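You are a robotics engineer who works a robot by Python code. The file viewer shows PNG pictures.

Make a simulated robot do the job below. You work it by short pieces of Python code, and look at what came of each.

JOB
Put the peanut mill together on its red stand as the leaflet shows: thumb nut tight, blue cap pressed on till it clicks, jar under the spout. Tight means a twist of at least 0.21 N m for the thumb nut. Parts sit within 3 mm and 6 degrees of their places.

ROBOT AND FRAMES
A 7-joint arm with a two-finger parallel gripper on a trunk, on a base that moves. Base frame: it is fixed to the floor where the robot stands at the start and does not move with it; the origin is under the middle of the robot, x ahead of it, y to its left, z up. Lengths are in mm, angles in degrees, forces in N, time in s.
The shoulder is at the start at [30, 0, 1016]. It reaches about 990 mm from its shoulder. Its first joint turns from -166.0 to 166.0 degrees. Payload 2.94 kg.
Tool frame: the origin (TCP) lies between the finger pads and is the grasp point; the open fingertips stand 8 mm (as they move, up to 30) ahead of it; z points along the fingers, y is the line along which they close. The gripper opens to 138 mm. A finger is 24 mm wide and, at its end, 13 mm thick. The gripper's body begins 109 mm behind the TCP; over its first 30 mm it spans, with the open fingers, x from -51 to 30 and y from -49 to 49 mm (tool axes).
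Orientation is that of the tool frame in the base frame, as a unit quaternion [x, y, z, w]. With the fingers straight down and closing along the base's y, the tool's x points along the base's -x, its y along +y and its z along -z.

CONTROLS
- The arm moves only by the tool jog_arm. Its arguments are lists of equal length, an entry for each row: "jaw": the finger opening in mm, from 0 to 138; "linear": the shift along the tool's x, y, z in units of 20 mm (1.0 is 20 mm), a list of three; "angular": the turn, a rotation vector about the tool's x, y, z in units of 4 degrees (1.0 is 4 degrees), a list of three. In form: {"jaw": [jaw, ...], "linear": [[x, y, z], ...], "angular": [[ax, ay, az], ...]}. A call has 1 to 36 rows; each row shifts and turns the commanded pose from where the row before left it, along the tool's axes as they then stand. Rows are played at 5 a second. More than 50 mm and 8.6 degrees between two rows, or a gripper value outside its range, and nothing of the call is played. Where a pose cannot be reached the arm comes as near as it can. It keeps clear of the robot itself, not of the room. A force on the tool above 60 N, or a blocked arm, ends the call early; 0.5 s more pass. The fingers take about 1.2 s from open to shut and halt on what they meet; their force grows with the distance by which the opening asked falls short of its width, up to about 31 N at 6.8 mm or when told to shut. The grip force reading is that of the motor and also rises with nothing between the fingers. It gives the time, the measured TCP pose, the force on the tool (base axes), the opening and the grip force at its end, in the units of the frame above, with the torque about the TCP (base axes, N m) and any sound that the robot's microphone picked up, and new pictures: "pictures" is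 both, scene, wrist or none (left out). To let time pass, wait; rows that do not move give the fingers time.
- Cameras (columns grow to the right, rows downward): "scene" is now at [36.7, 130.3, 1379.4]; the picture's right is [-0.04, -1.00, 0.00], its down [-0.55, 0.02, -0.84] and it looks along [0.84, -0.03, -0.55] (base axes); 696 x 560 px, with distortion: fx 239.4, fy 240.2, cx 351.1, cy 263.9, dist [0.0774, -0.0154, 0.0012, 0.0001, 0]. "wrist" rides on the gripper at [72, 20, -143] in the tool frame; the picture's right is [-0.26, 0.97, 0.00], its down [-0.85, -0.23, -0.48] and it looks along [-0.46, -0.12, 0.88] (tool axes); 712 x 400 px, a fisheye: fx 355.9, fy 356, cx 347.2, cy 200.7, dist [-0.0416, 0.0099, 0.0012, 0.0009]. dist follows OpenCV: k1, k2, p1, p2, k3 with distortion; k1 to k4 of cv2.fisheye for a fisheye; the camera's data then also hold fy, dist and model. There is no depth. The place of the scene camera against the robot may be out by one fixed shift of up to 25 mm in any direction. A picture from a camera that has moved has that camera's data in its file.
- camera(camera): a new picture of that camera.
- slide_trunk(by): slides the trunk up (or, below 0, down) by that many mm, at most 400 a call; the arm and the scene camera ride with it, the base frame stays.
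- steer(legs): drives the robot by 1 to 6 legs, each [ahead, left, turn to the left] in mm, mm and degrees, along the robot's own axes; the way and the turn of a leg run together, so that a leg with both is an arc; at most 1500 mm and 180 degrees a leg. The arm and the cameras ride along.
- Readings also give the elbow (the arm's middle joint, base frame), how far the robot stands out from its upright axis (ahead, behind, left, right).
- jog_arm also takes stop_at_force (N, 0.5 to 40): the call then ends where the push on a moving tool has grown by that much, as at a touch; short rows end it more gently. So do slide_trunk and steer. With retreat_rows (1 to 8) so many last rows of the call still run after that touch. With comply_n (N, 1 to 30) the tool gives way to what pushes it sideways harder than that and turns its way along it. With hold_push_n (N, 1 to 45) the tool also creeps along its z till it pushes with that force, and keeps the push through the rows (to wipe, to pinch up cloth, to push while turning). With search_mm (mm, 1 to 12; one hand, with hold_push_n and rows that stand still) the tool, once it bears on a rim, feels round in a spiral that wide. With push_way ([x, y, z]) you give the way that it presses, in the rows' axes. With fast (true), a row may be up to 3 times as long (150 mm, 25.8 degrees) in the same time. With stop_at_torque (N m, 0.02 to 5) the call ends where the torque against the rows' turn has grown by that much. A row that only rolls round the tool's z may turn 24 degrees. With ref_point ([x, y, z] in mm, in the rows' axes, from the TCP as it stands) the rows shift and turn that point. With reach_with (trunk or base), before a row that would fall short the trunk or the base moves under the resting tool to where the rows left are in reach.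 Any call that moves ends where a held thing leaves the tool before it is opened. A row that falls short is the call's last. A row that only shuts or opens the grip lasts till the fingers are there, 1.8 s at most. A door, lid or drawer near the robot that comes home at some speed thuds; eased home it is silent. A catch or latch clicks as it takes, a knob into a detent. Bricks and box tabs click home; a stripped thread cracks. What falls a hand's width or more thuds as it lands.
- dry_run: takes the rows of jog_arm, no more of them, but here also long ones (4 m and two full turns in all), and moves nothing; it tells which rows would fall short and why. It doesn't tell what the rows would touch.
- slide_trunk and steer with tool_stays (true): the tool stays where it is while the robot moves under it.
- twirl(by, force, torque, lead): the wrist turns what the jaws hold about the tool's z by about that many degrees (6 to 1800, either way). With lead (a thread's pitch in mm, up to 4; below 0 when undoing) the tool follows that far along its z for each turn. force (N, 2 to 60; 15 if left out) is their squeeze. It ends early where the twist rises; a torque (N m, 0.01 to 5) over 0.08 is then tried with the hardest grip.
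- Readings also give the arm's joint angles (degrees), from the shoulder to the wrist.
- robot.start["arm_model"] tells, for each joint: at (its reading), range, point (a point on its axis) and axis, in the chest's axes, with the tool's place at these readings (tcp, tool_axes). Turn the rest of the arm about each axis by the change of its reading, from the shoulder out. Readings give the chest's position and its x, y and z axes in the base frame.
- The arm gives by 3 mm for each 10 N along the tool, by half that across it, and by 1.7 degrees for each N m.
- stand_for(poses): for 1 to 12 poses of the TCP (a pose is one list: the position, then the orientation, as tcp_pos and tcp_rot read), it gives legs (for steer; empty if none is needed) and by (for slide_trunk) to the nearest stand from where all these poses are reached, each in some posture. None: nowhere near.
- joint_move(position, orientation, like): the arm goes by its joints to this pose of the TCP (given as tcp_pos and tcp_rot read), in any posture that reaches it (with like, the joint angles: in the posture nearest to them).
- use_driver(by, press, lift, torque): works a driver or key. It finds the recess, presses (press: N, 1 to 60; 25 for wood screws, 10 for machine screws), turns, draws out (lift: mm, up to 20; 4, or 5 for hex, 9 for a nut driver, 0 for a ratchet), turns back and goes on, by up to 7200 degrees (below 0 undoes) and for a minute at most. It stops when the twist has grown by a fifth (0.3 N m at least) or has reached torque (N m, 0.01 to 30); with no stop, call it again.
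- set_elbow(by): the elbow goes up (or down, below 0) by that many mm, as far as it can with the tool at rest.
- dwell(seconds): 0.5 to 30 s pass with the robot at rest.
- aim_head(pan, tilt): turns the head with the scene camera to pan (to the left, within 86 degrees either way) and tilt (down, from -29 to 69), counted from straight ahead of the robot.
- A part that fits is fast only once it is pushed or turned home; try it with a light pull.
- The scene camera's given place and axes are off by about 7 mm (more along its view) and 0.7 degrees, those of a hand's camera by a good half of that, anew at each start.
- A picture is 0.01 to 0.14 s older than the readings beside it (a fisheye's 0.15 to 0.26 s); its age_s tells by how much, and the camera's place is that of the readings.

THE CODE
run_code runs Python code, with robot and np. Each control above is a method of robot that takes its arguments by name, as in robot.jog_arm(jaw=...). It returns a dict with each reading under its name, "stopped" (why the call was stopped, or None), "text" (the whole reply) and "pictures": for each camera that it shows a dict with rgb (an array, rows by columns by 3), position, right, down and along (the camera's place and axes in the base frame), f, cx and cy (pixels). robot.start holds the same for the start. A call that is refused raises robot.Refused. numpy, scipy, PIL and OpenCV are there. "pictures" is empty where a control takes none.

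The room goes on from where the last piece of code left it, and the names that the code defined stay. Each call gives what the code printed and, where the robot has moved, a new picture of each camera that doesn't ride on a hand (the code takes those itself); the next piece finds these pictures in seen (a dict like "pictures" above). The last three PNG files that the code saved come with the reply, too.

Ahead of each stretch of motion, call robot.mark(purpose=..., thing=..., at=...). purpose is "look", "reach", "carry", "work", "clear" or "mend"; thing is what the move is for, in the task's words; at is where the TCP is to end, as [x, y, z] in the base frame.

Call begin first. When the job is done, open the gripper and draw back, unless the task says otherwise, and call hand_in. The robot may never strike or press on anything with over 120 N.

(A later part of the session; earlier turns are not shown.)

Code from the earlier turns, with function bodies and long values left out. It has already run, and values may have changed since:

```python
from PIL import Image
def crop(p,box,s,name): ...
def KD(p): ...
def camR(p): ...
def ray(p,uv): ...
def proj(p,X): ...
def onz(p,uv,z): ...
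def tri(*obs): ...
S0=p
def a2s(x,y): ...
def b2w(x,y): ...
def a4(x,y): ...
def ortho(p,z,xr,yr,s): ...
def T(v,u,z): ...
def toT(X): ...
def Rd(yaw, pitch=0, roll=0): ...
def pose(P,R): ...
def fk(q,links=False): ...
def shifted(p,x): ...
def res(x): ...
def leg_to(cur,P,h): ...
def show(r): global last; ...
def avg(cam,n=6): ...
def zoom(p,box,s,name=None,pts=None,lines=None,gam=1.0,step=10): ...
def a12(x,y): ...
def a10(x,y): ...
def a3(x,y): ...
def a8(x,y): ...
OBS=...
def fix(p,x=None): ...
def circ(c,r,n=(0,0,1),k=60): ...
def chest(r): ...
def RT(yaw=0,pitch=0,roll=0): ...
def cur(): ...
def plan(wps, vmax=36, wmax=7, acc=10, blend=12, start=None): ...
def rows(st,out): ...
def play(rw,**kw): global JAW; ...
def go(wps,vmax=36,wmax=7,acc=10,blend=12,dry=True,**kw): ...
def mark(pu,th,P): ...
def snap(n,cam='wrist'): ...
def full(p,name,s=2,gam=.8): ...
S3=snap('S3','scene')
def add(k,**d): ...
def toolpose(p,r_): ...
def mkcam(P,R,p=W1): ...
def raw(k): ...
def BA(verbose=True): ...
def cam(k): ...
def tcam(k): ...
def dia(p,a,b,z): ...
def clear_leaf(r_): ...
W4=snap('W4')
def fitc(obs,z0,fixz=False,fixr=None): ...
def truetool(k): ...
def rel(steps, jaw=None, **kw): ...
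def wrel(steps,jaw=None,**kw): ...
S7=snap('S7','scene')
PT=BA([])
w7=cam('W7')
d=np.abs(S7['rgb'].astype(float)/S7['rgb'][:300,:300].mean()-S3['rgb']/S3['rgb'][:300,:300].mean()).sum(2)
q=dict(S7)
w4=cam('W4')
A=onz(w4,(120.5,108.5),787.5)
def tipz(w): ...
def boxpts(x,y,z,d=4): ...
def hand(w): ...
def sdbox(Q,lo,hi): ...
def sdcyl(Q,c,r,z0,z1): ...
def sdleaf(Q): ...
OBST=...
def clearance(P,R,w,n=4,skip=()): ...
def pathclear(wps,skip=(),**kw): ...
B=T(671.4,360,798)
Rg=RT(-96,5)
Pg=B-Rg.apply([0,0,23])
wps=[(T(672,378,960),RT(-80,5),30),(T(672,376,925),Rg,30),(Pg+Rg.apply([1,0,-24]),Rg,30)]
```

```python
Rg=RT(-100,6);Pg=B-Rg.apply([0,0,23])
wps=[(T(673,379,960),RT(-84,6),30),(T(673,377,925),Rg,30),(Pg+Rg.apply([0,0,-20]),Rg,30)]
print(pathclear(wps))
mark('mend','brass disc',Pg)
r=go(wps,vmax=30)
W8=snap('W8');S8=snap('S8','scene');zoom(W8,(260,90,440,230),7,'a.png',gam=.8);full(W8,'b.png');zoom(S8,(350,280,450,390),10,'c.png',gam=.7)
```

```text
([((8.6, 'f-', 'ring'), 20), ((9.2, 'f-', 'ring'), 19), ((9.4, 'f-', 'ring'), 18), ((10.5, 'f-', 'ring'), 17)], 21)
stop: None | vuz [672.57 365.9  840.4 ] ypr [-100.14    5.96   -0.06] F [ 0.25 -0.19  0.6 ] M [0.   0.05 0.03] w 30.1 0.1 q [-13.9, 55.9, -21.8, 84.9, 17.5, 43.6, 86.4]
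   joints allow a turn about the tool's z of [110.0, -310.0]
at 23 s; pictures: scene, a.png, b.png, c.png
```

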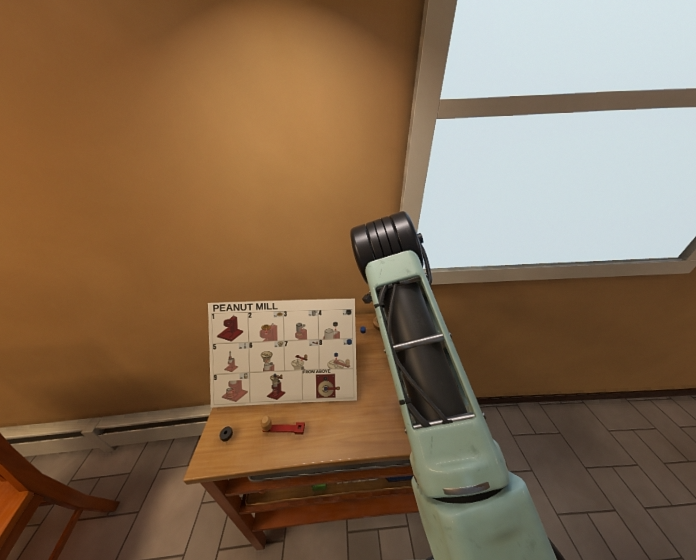

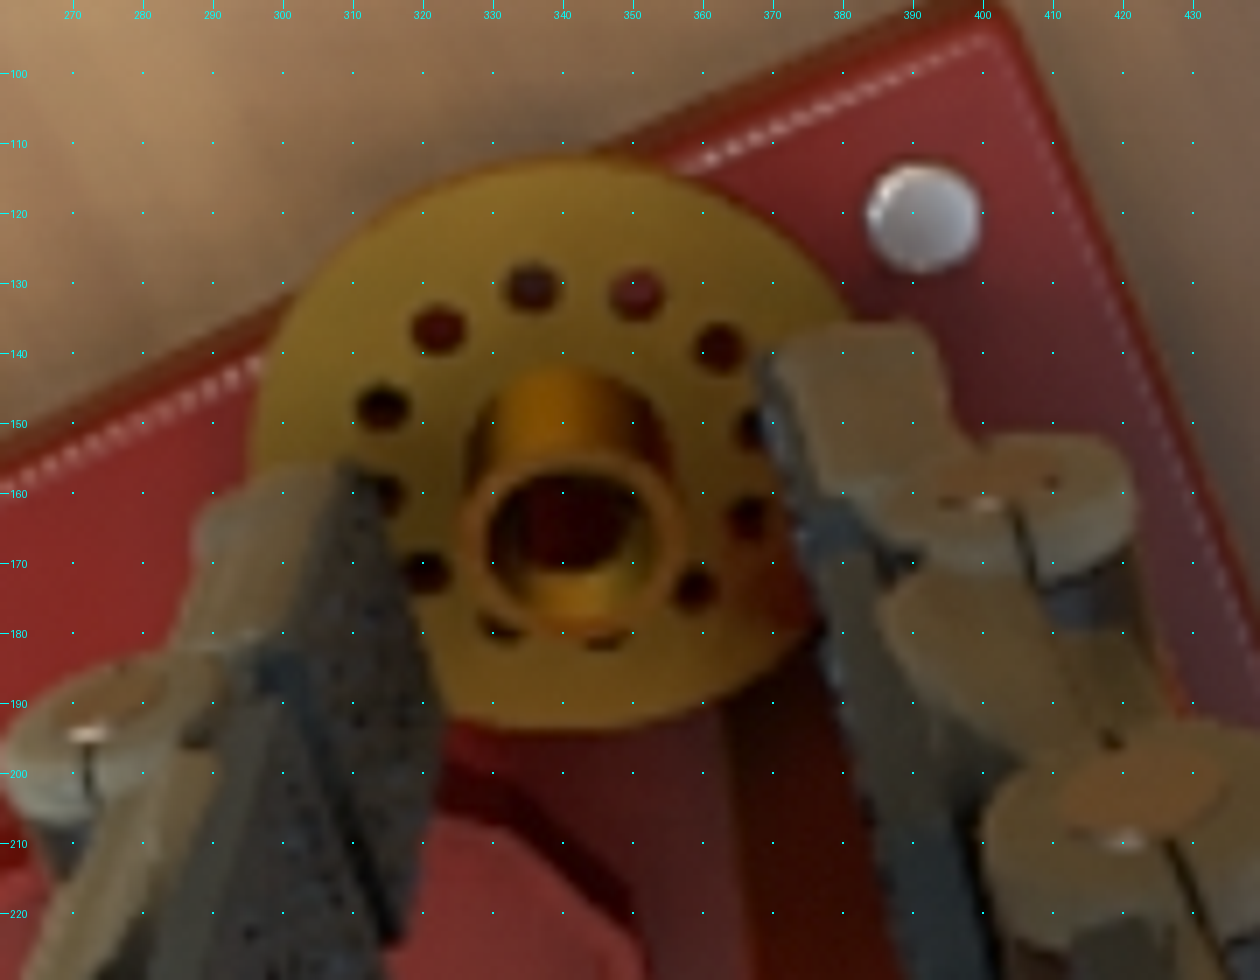

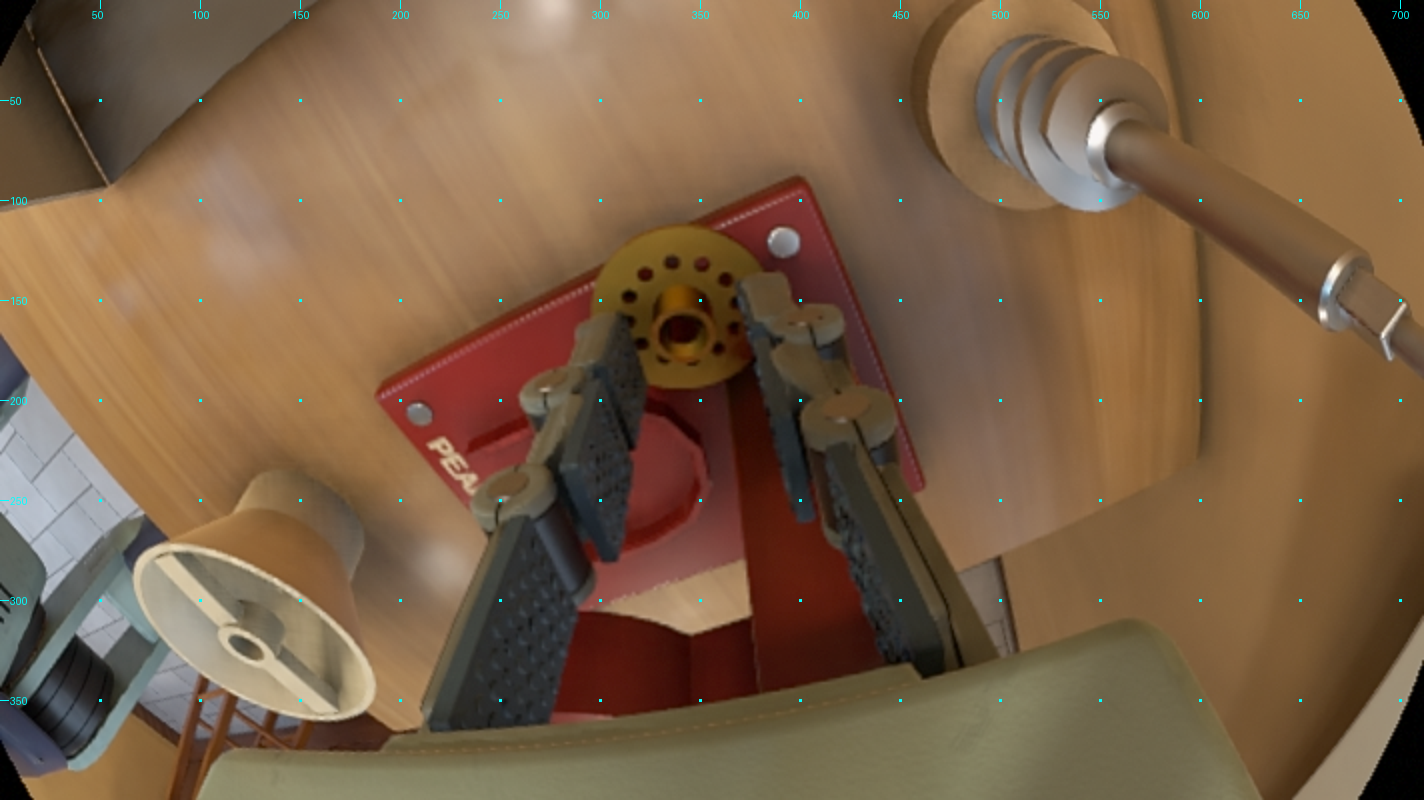

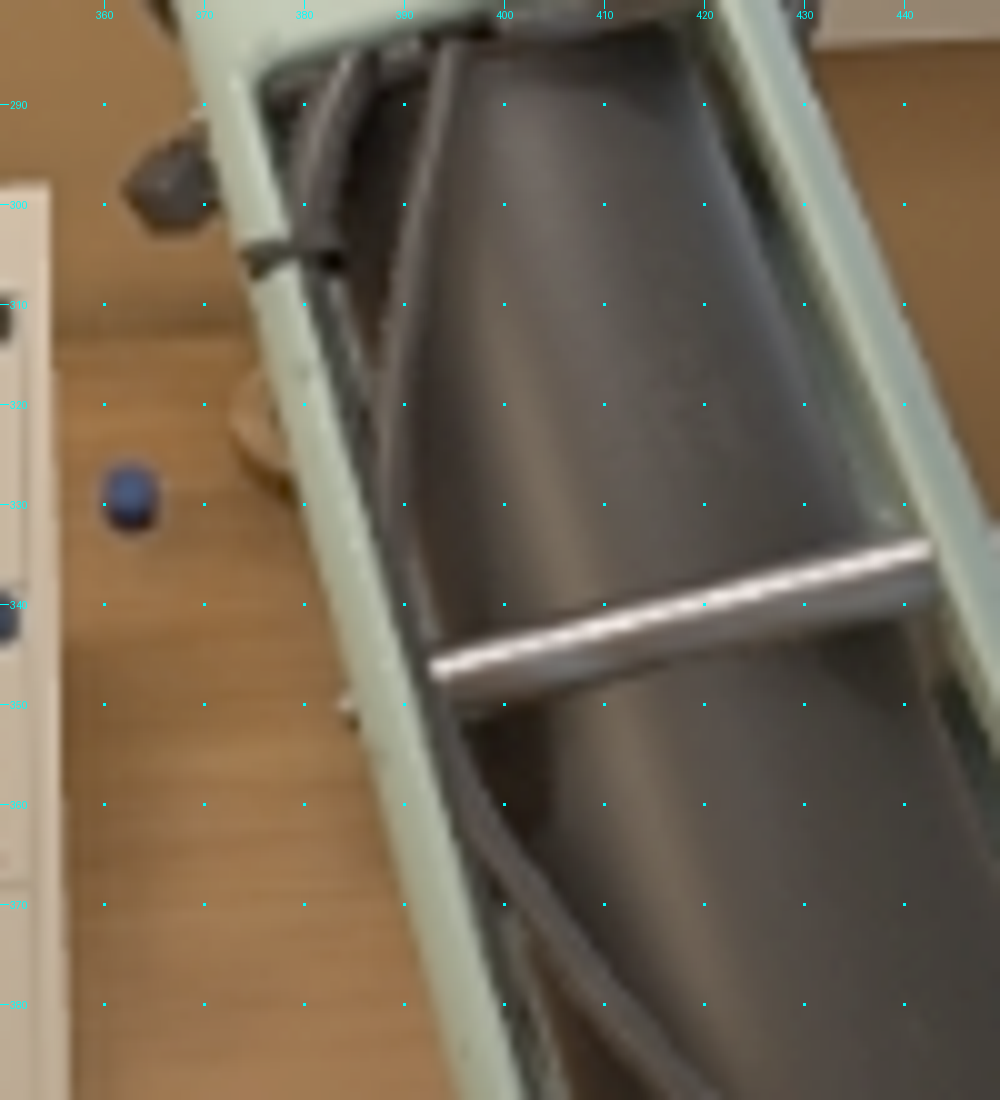

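```python
add('W8',sBL=(391.6,120.8),sFL=b2w(419,413.5),disc2=(340.5,155.4),boss2=(341.2,167.3),hop=b2w(244,647),lBR=b2w(108,187))
PT=BA(['sBL','sFL','ring','stud','disc2','boss2','hop','lBR','disc'])
P,R=truetool('W8');print(toT(P),R.inv().apply(PT['boss2']-P),R.inv().apply(PT['disc2']-P))
fitc([(cam('W8'),[(295,153),(341,112.3),(340,194),(305,129),(375,128),(372,182),(322,116)])],PT['disc2'][2],True)
fitc([(cam('W8'),[(325.2,167),(357.2,167),(341,153.7),(341,181)])],PT['boss2'][2],True)
tc=tcam('W6')
for uv in [(323.5,153),(316.5,186),(355.5,144),(360,171),(369.5,214),(304,231)]:
    d=ray(tc,uv);print(tc['position']+d*(11.7-tc['position'][0])/d[0])
```

```text
{'S': array([ 3.9 , 13.91,  3.17, -0.04, -0.57, -0.1 ]), 'W': array([ 2.65,  0.75, -3.05, -0.62, -0.01,  0.19])} 82.4 cam in tool [  73.77   21.56 -145.84]
sBL [705.75 366.61 789.61] {'S1': 0.1, 'S0': 0.6, 'W3': 0.4, 'W4': 0.8, 'W5': 0.5, 'W7': 0.7, 'S7': 0.3, 'W8': 0.5}
sFL [572.51 364.74 789.62] {'W0': 0.4, 'S1': 0.2, 'W3': 0.3, 'W2': 0.5, 'S7': 0.1, 'W8': 0.3}
ring [621.27 313.93 905.14] {'S1': 0.6, 'S0': 0.4, 'W1': 0.2, 'W3': 0.3, 'W2': 0.3, 'W7': 0.7, 'S7': 0.4}
stud [691.29 314.67 909.08] {'S1': 0.2, 'S0': 0.4, 'W1': 0.2, 'W3': 0.0, 'W2': 0.3}
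disc2 [670.05 359.71 791.71] {'W7': 0.2, 'S7': 0.2, 'W8': 0.1}
boss2 [670.2  359.37 805.68] {'W7': 0.4, 'W8': 0.2}
hop [471.18 338.   848.13] {'S1': 0.3, 'S0': 0.2, 'W1': 0.5, 'W2': 0.3, 'W8': 0.6}
lBR [504.79 503.37 779.82] {'S1': 0.3, 'S0': 0.3, 'W1': 0.7, 'W2': 1.2, 'W8': 1.0}
disc [794.21 524.6  778.07] {'W3': 0.5, 'S0': 0.1, 'W4': 0.3, 'W5': 0.2}
[673.57 364.57 841.1 ] [-2.   -2.37 35.82] [-0.25 -2.56 49.68]
circle [669.84 359.68 791.71] dia 53.97 rms 0.26
circle [670.03 359.28 805.68] dia 17.66 rms 0.07
[11.7  -8.15 28.07]
[ 11.7   -8.93 -10.17]
[11.7   9.22 29.11]
[11.7  10.4  -6.04]
[ 11.7   12.47 -42.72]
[ 11.7  -10.91 -43.86]
at 23 s; pictures: none, as the robot has not moved
```

```python
r=rel([[-.6,-1.3,4],[-.6,-1.2,6],[0,0,4.5],[0,0,2.5],[0,0,1.2]],stop_at_force=6)
if r['stopped'] is None:
    r=rel([[0,0,0]],0)
    W9=snap('W9')
    r=wrel([[0,1,4],[0,1,4]])
    W10=snap('W10')
    r=robot.dwell(seconds=2);show(r)
    W11=snap('W11')
    ims=[zoom(x,(290,105,400,215),5,gam=.8) for x in (W9,W10,W11)]
    Image.fromarray(np.hstack([np.array(i) for i in ims])).save('a.png')
```

```text
stop: stopped in row 5: the force on the tool changed by as much as was asked; the commanded pose now lies on the row's line, as far along as the tool got | vuz [669.28 361.8  826.6 ] ypr [-100.15    6.01    0.05] F [-0.89 -0.11  0.2 ] M [ 0.03 -0.01  0.  ] w 29.9 0.1 q [-13.4, 57.0, -21.3, 85.7, 17.9, 41.7, 85.9]
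   joints allow a turn about the tool's z of [110.0, -310.0]
   stopped in row 5 the force on the tool changed by as much as was asked; the commanded pose now lies on the row's line, as far along as the tool got
at 25 s; pictures: scene
```

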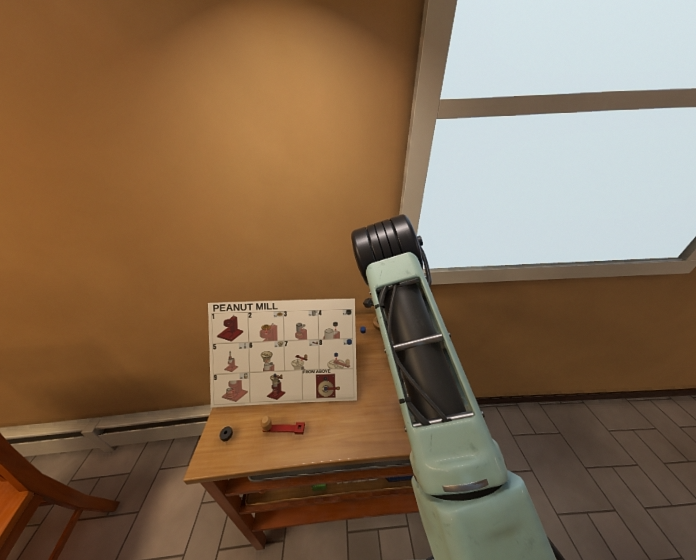

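```python
W9=snap('W9');zoom(W9,(270,95,420,225),8,'a.png',gam=.8);full(W9,'b.png')
```

```text
at 25 s; pictures: a.png, b.png
```

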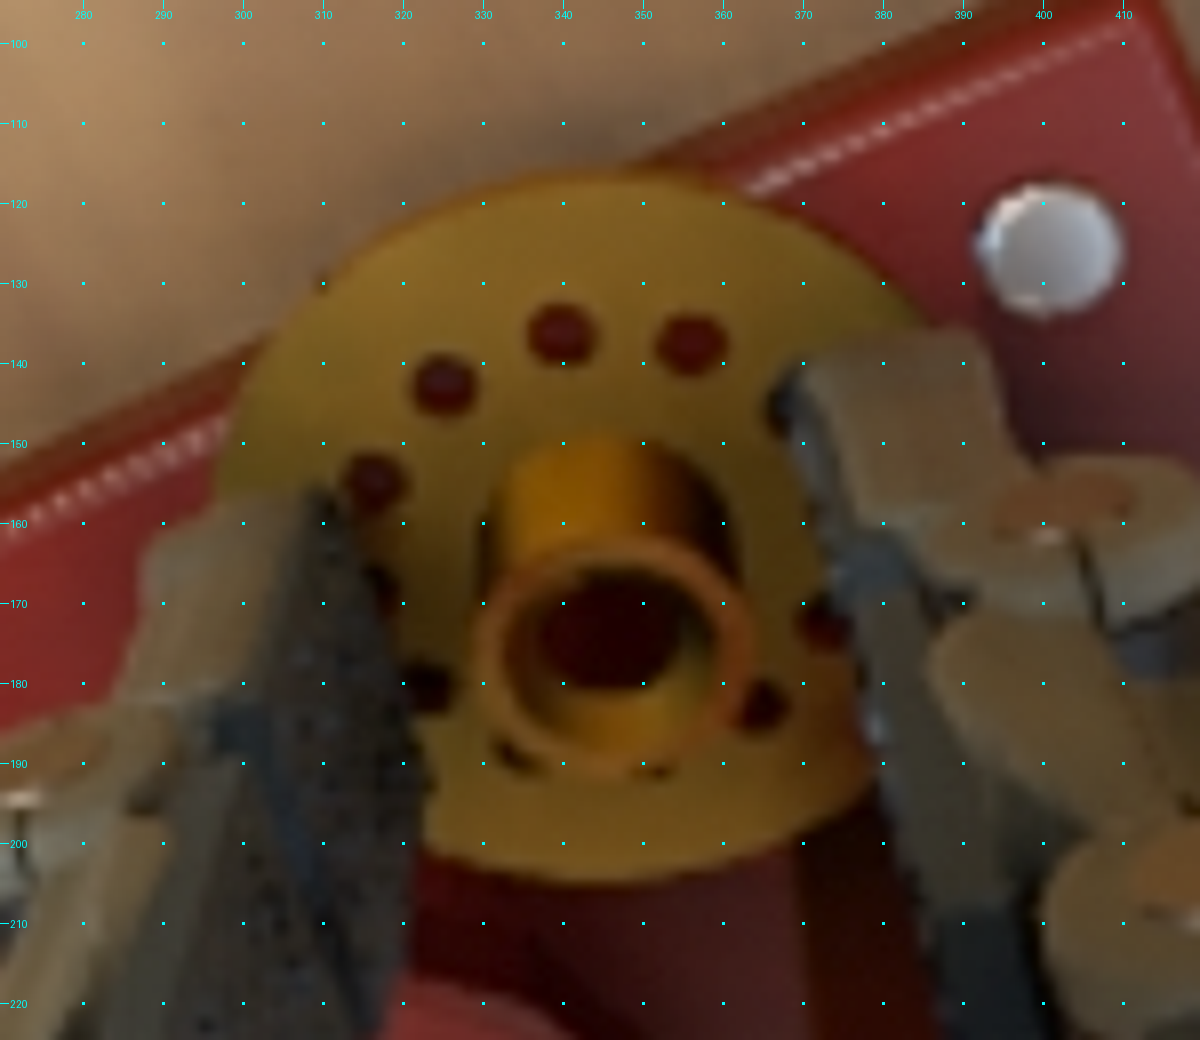

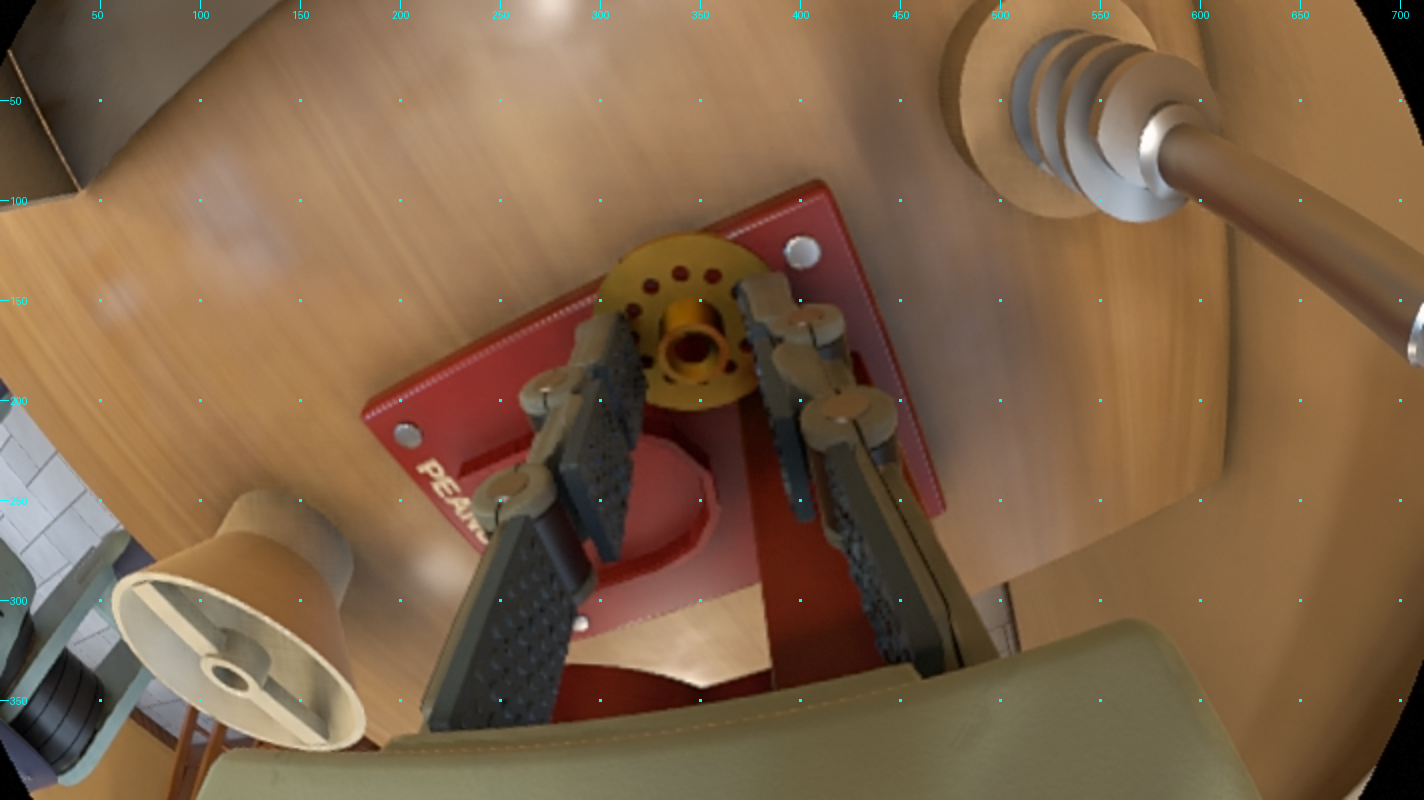

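```python
r=rel([[0,0,.8],[0,0,.7],[0,0,0],[0,0,0]])
```

```text
stop: None | vuz [669.28 361.8  826.6 ] ypr [-100.15    6.01    0.05] F [-1.36 -0.3   4.6 ] M [0.   0.01 0.01] w 29.9 0.1 q [-13.4, 57.1, -21.3, 85.6, 18.0, 41.7, 85.9]
   mean force [-0.05, 0.15, 4.62]
   joints allow a turn about the tool's z of [110.0, -310.0]
at 25 s; pictures: scene
```

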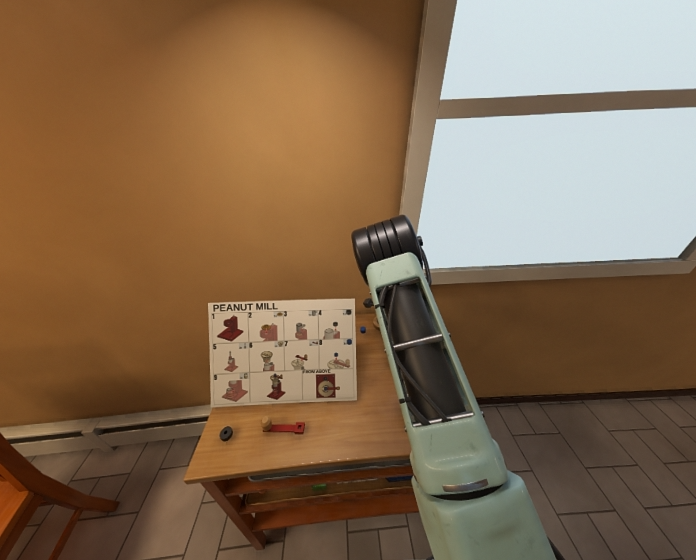

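```python
r=rel([[-.5,0,-1.5],[0,0,0]],[0,0])
W9=snap('W9')
r=wrel([[0,1,4],[0,1,4]])
W10=snap('W10')
r=robot.dwell(seconds=2);show(r)
W11=snap('W11')
def side(ps,box,s,name,gam=.8): Image.fromarray(np.hstack([np.array(zoom(x,box,s,gam=gam)) for x in ps])).save(name)
side((W9,W10,W11),(290,105,400,215),5,'a.png')
```

```text
stop: None | vuz [667.95 360.92 826.7 ] ypr [-100.15    6.01    0.05] F [ 0.58 -1.42  0.1 ] M [-0.01 -0.02  0.02] w 17.8 30.9 q [-13.3, 56.9, -21.3, 85.9, 18.0, 41.5, 85.7]
   joints allow a turn about the tool's z of [110.0, -310.0]
stop: None | vuz [668.87 362.97 834.2 ] ypr [-100.15    6.01    0.05] F [ 0.11  0.55 -1.  ] M [ 0.01 -0.   -0.03] w 17.8 30.6 q [-13.7, 56.0, -21.5, 86.1, 17.8, 42.2, 86.0]
   joints allow a turn about the tool's z of [110.0, -310.0]
stop: None | vuz [669.15 362.91 834.1 ] ypr [-100.15    6.01    0.05] F [-0.47 -0.19 -0.6 ] M [ 0.01  0.01 -0.04] w 17.8 30.8 q [-13.7, 56.1, -21.5, 86.1, 17.8, 42.2, 86.0]
   mean force [0.12, 0.03, -0.85]
at 29 s; pictures: scene, a.png
```

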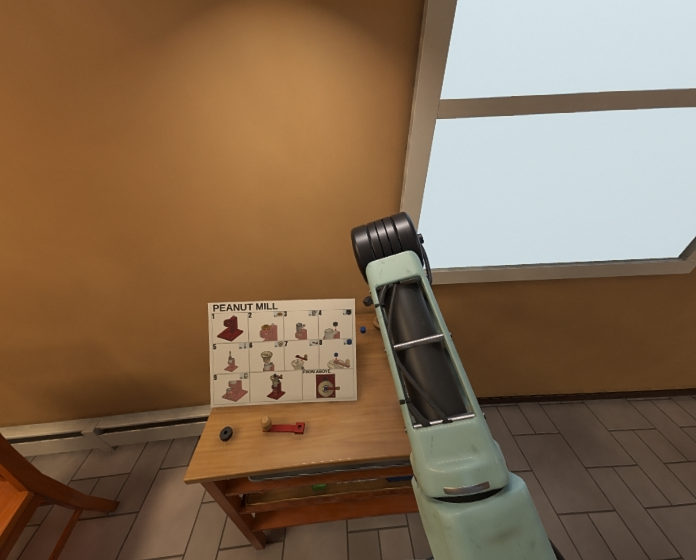

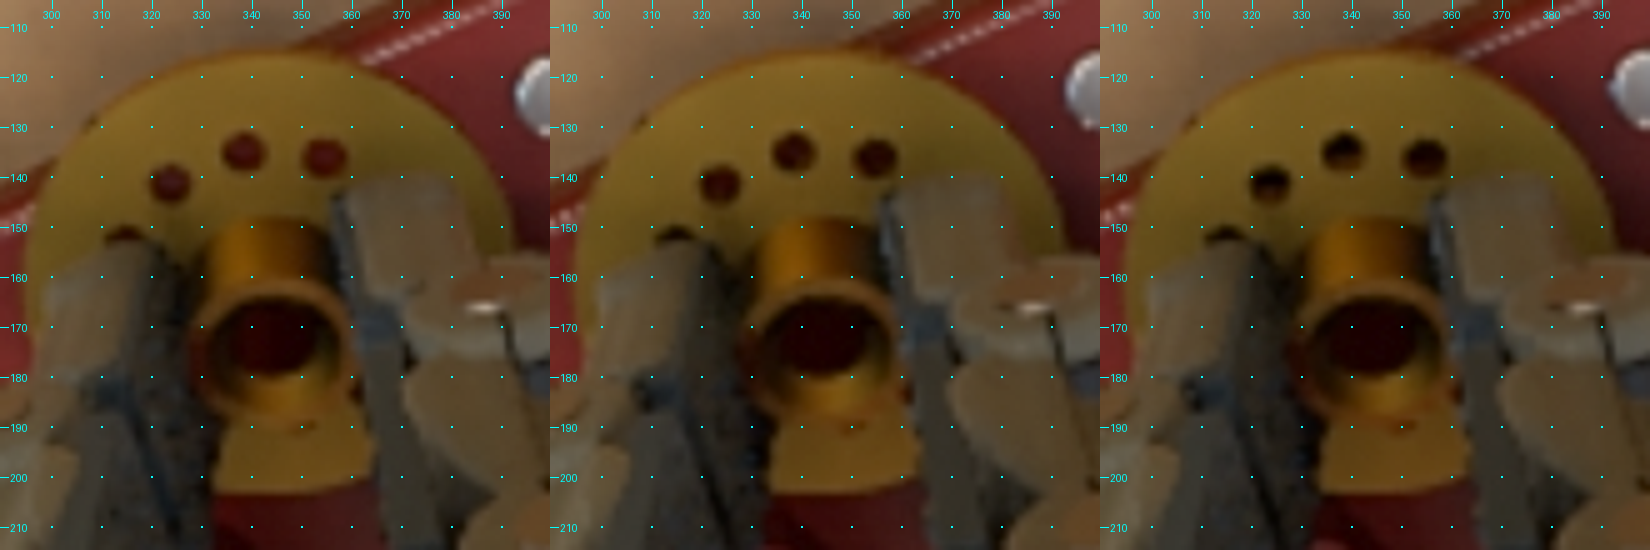

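```python
tc=tcam('W11');Dt=onz(tc,(344.3,161.8),35.3);print(Dt)
P,R=cur();tgt=PT['ring']+[0,0,14]-R.apply(Dt);print(toT(tgt))
mark('carry','brass disc',tgt-[0,0,24])
wps=[(T(674,376,860),),(T(672,374,962),),(tgt+[0,0,8],),(tgt,)];print(pathclear(wps,vmax=22,acc=7,blend=8))
r=go(wps,vmax=22,acc=7,blend=8)
W12=snap('W12');S12=snap('S12','scene');zoom(W12,(260,70,440,240),7,'a.png',gam=.8);full(W12,'b.png');zoom(S12,(370,280,450,390),10,'c.png',gam=.7)
```

```text
[ 1.03  0.15 35.3 ]
[621.56 316.59 954.36]
([((11.1, 'f-', 'ring'), 0), ((15.7, 'f-', 'ring'), 1), ((18.9, 'f-', 'ring'), 4), ((19.4, 'f-', 'ring'), 3)], 14)
stop: None | vuz [620.07 316.4  955.7 ] ypr [-100.15    5.86   -0.01] F [-0.64  0.06 -0.6 ] M [-0.04  0.01  0.02] w 17.8 30.9 q [-13.2, 38.5, -26.4, 96.8, 13.6, 48.5, 81.2]
   joints allow a turn about the tool's z of [120.0, -310.0]
at 32 s; pictures: scene, a.png, b.png, c.png
```

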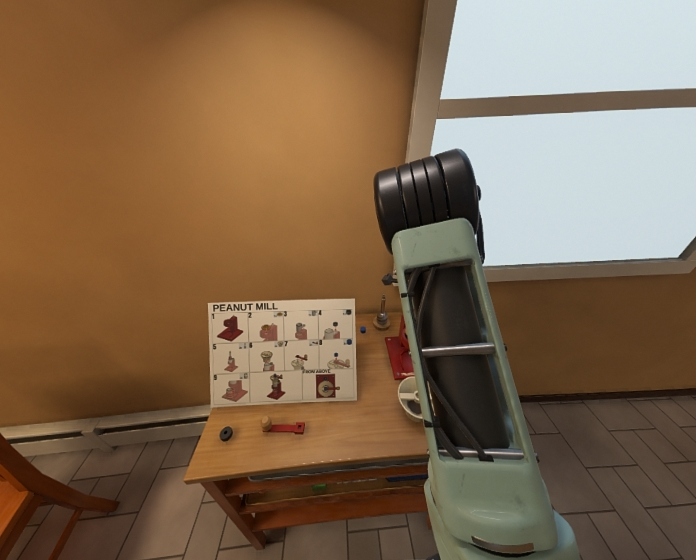

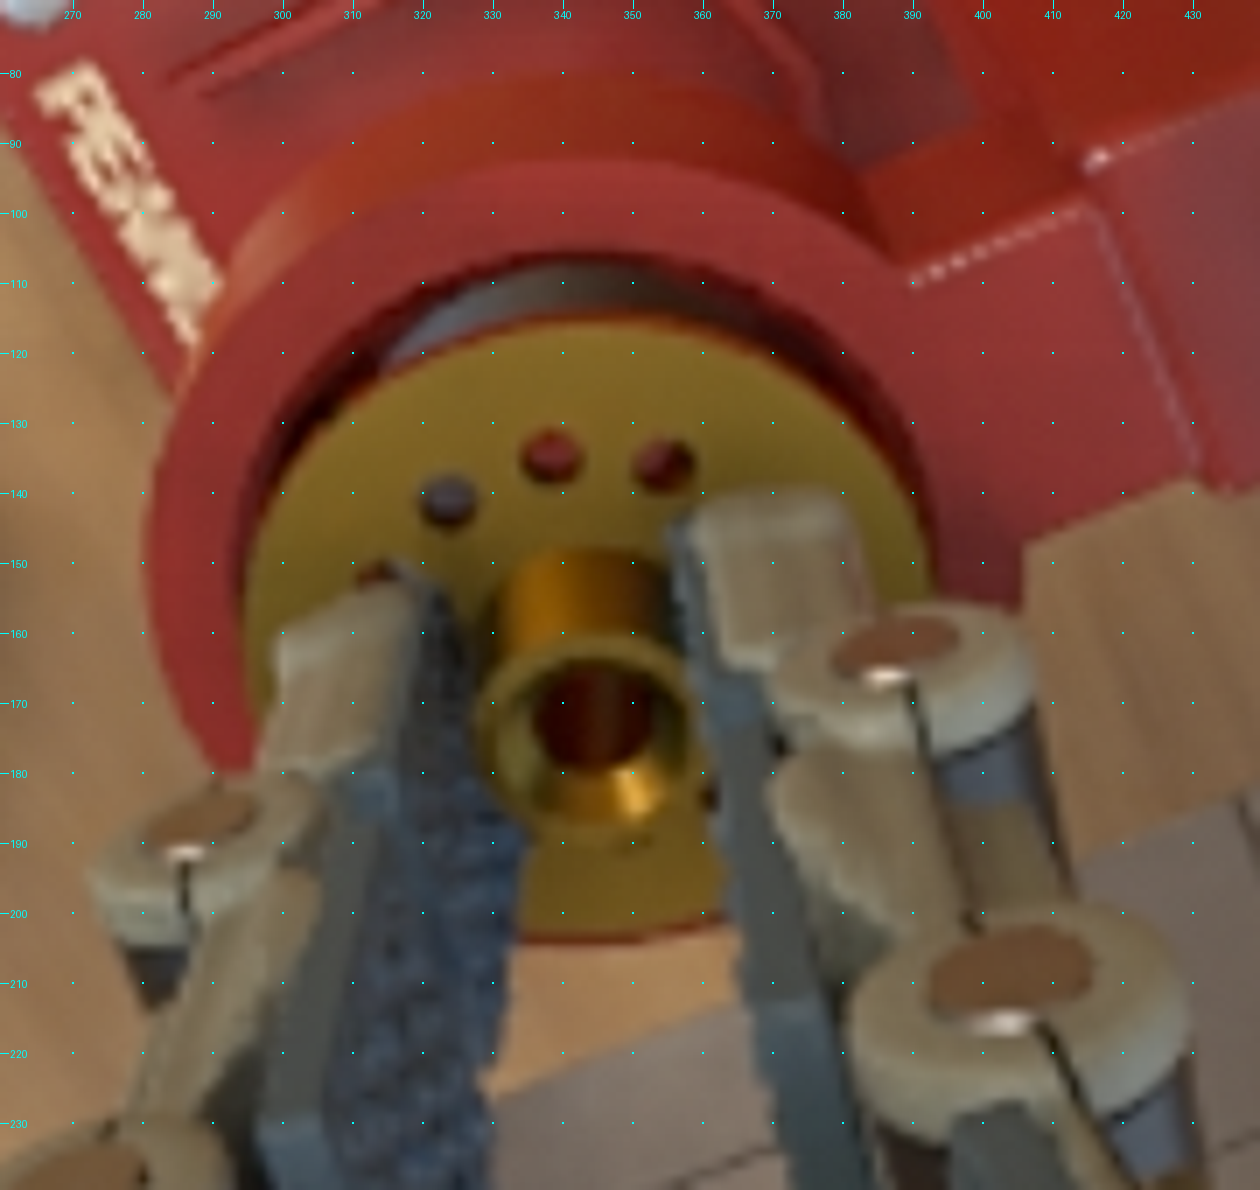

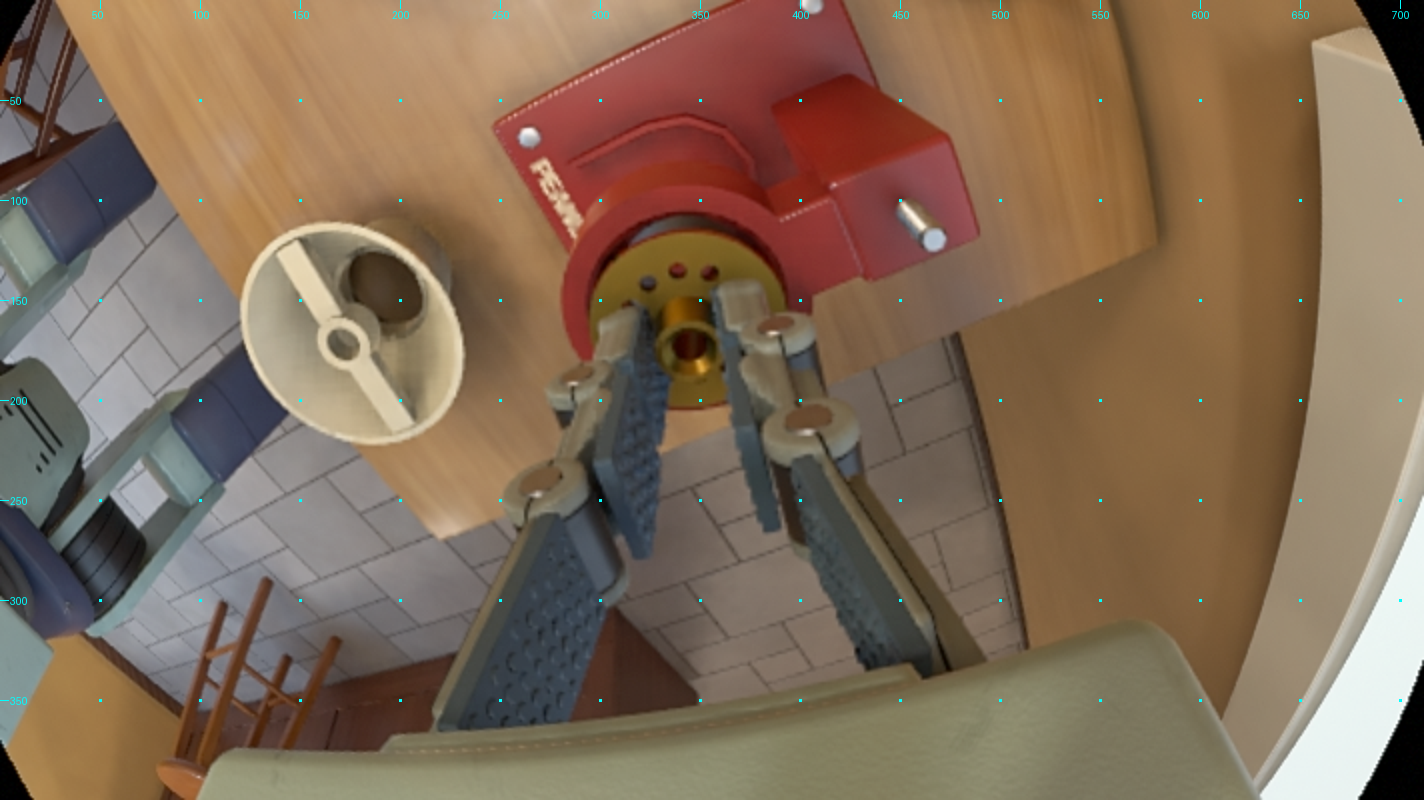

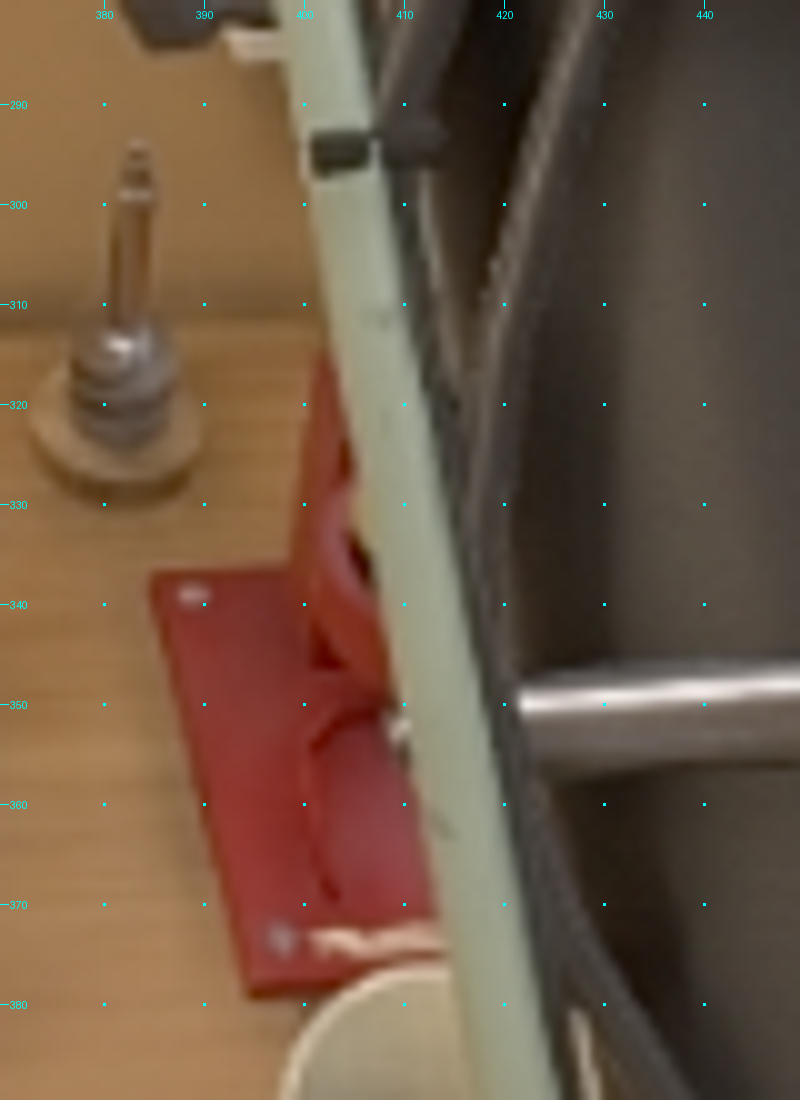

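```python
add('W12',sFL=b2w(529,137.5),studtop=b2w(934,239.5),hop=b2w(343,343),casing=b2w(1312,43),tFR=b2w(440,540))
PT=BA(['ring','stud','studtop','hop','sFL','casing'])
w=cam('W12')
c1,_=fitc([(w,[(280,150),(284.5,127.5),(341,92.3),(370,98),(310,100.5),(289,179),(345,204.5),(405.8,153),(295,112)])],PT['ring'][2],True)
c1b,_=fitc([(w,[(293,150),(342,105.3),(300,127),(317,111),(370,112.5),(385,126)])],PT['ring'][2],True)
P,R=truetool('W12');zd=(P+R.apply(Dt))[2]
c2,_=fitc([(w,[(294.5,160),(344,115.3),(345,203.3),(392.3,152),(307,131),(380,128),(297,175),(325,119.5),(365,119)])],zd,True)
print(toT(c1-c2),toT(c1b-c2))
```

```text
{'S': array([ 3.62, 13.66,  1.66, -0.03, -0.55, -0.  ]), 'W': array([ 2.03,  1.09, -3.77, -0.47,  0.11,  0.26])} 97.4 cam in tool [  73.97   20.98 -146.63]
ring [620.4  313.85 905.77] {'S1': 0.6, 'S0': 0.4, 'W1': 0.3, 'W3': 0.2, 'W2': 0.2, 'W7': 0.6, 'S7': 0.5}
stud [690.28 314.55 909.69] {'S1': 0.3, 'S0': 0.4, 'W1': 0.3, 'W3': 0.0, 'W2': 0.3}
studtop [690.74 314.54 930.5 ] {'S1': 0.2, 'S0': 0.4, 'W3': 0.2, 'W2': 0.3, 'W12': 0.1}
hop [470.46 338.5  848.26] {'S1': 0.2, 'S0': 0.3, 'W1': 0.7, 'W2': 0.4, 'W8': 0.6, 'W12': 0.2}
sFL [571.67 365.14 789.85] {'W0': 0.4, 'S1': 0.1, 'W3': 0.4, 'W2': 0.4, 'S7': 0.1, 'W8': 0.3, 'W12': 0.1}
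casing [828.54 337.   941.47] {'W3': 1.0, 'W2': 0.7, 'S0': 0.7, 'S1': 0.2, 'W7': 0.7, 'W12': 0.7}
circle [619.71 312.58 905.77] dia 75.11 rms 0.14
circle [619.78 313.27 905.77] dia 58.69 rms 0.13
circle [620.73 313.83 920.44] dia 55.28 rms 0.21
[ -1.02  -1.25 -14.67] [ -0.94  -0.56 -14.67]
at 32 s; pictures: none, as the robot has not moved
```

```python
r=wrel([[-1,-1.2,-4]]+[[0,0,-4]]*2+[[0,0,-3]]*8,stop_at_force=3.5)
W13=snap('W13');zoom(W13,(260,80,440,240),7,'a.png',gam=.7)
```

```text
stop: stopped in row 11: the force on the tool changed by as much as was asked; the commanded pose now lies on the row's line, as far along as the tool got | vuz [618.82 316.65 927.1 ] ypr [-100.15    6.11    0.  ] F [-1.11 -0.86  0.4 ] M [-0.08 -0.01 -0.01] w 17.8 30.3 q [-12.4, 41.3, -25.4, 97.5, 14.7, 45.1, 80.6]
   joints allow a turn about the tool's z of [120.0, -310.0]
   stopped in row 11 the force on the tool changed by as much as was asked; the commanded pose now lies on the row's line, as far along as the tool got
at 35 s; pictures: scene, a.png
```

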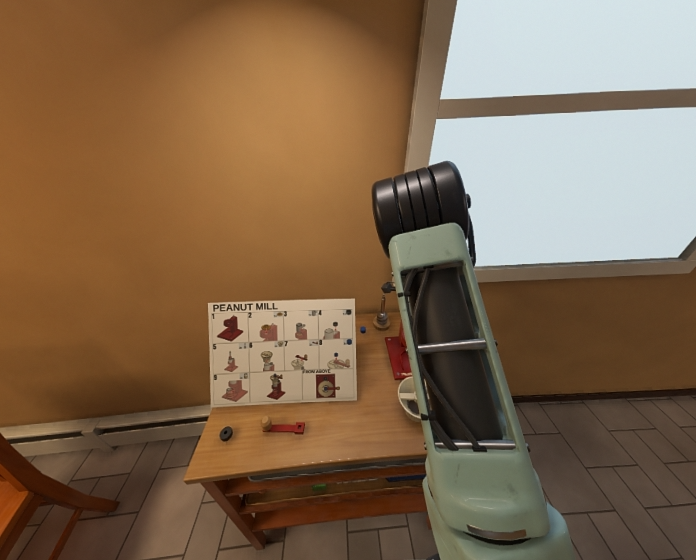

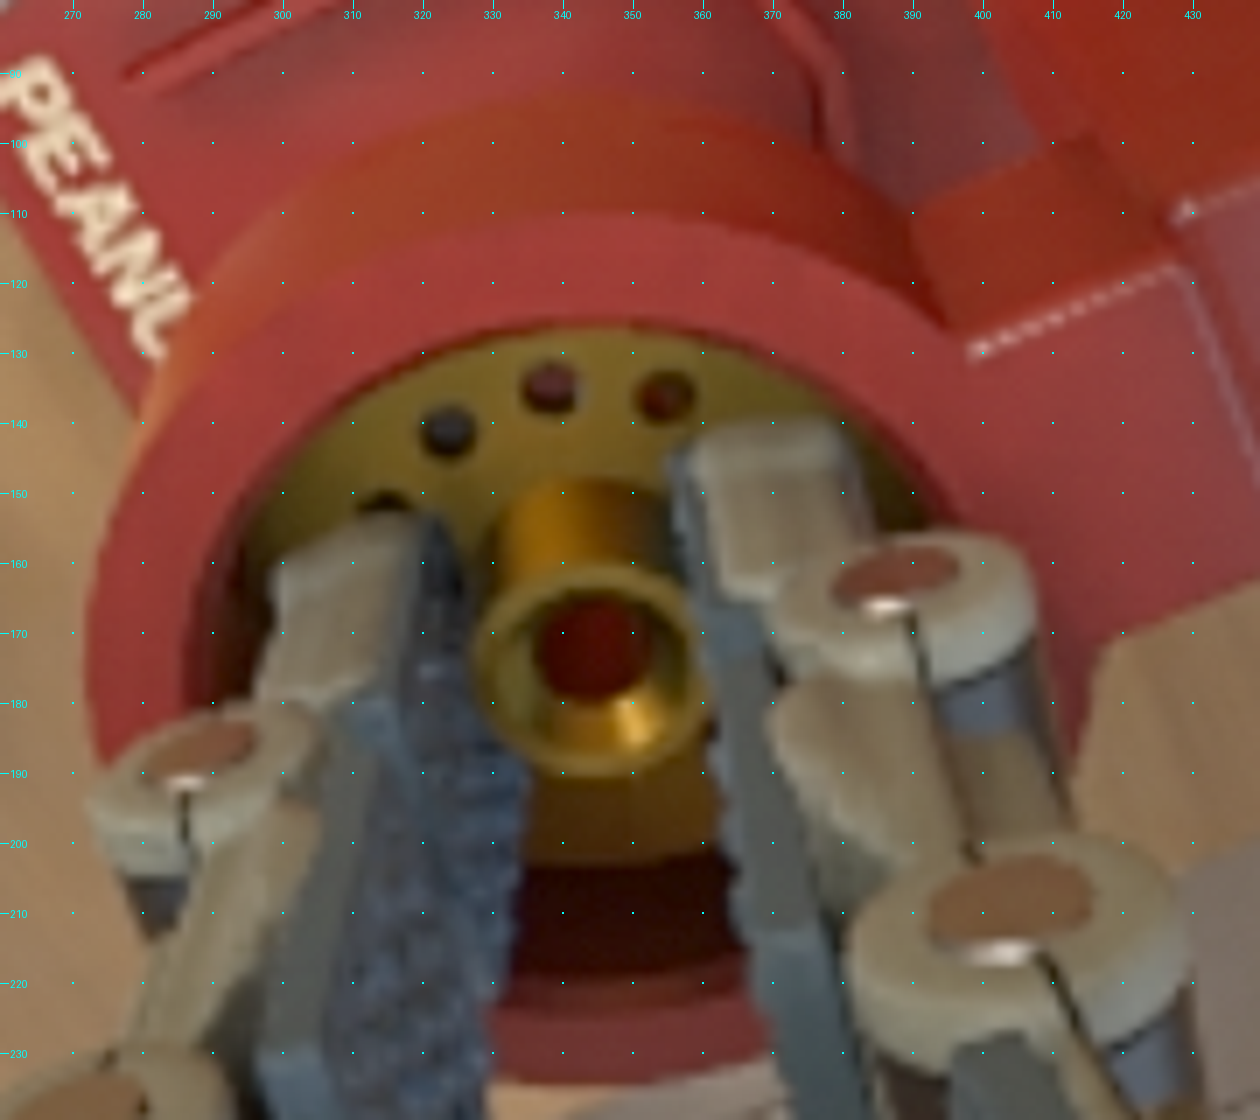

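```python
zoom(W12,(0,0,200,340),4,'a.png',gam=.6,step=20)
w=cam('W12')
for uv in [(120,205),(143,205),(45,100),(75,85),(55,275),(2,93),(30,73)]:
    print(uv,[toT(onz(w,uv,z)).round() for z in (0,80,300,500)])
s=fix(S7)
for uv in [(0,435),(75,496),(113,505),(30,560),(262,548),(432,528),(250,518),(420,503)]:
    print(uv,[toT(onz(s,uv,z)).round() for z in (0,200,450,900)])
zoom(S7,(0,400,480,560),3,'b.png',gam=.6,step=20)
zoom(S0,(0,380,560,560),3,'c.png',gam=.6,step=20)
```

```text
(120, 205) [array([-526.,  125.,    0.]), array([-439.,  145.,   80.]), array([-201.,  200.,  300.]), array([ 15., 251., 500.])]
(143, 205) [array([-411.,   68.,    0.]), array([-333.,   93.,   80.]), array([-118.,  159.,  300.]), array([ 77., 220., 500.])]
(45, 100) [array([-528.,  712.,    0.]), array([-441.,  689.,   80.]), array([-203.,  626.,  300.]), array([ 14., 569., 500.])]
(75, 85) [array([-331.,  650.,    0.]), array([-259.,  632.,   80.]), array([-60., 582., 300.]), array([121., 536., 500.])]
(55, 275) [array([-1484.,     7.,     0.]), array([-1327.,    36.,    80.]), array([-897.,  115.,  300.]), array([-505.,  187.,  500.])]
(2, 93) [array([-769.,  928.,    0.]), array([-665.,  889.,   80.]), array([-378.,  783.,  300.]), array([-117.,  687.,  500.])]
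(30, 73) [array([-523.,  857.,    0.]), array([-437.,  824.,   80.]), array([-199.,  732.,  300.]), array([ 16., 648., 500.])]
(0, 435) [array([ 908., 2377.,    0.]), array([ 803., 2135.,  200.]), array([ 673., 1833.,  450.]), array([ 438., 1288.,  900.])]
(75, 496) [array([ 612., 1771.,    0.]), array([ 547., 1609.,  200.]), array([ 465., 1406.,  450.]), array([ 318., 1042.,  900.])]
(113, 505) [array([ 565., 1579.,    0.]), array([ 506., 1442.,  200.]), array([ 432., 1271.,  450.]), array([299., 964., 900.])]
(30, 560) [array([ 424., 1786.,    0.]), array([ 383., 1622.,  200.]), array([ 332., 1417.,  450.]), array([ 241., 1048.,  900.])]
(262, 548) [array([383., 892.,   0.]), array([348., 846., 200.]), array([304., 788., 450.]), array([224., 684., 900.])]
(432, 528) [array([390., 192.,   0.]), array([354., 238., 200.]), array([309., 296., 450.]), array([227., 400., 900.])]
(250, 518) [array([470., 965.,   0.]), array([423., 909., 200.]), array([365., 839., 450.]), array([260., 714., 900.])]
(420, 503) [array([464., 219.,   0.]), array([418., 261., 200.]), array([361., 315., 450.]), array([258., 411., 900.])]
at 35 s; pictures: a.png, b.png, c.png
```

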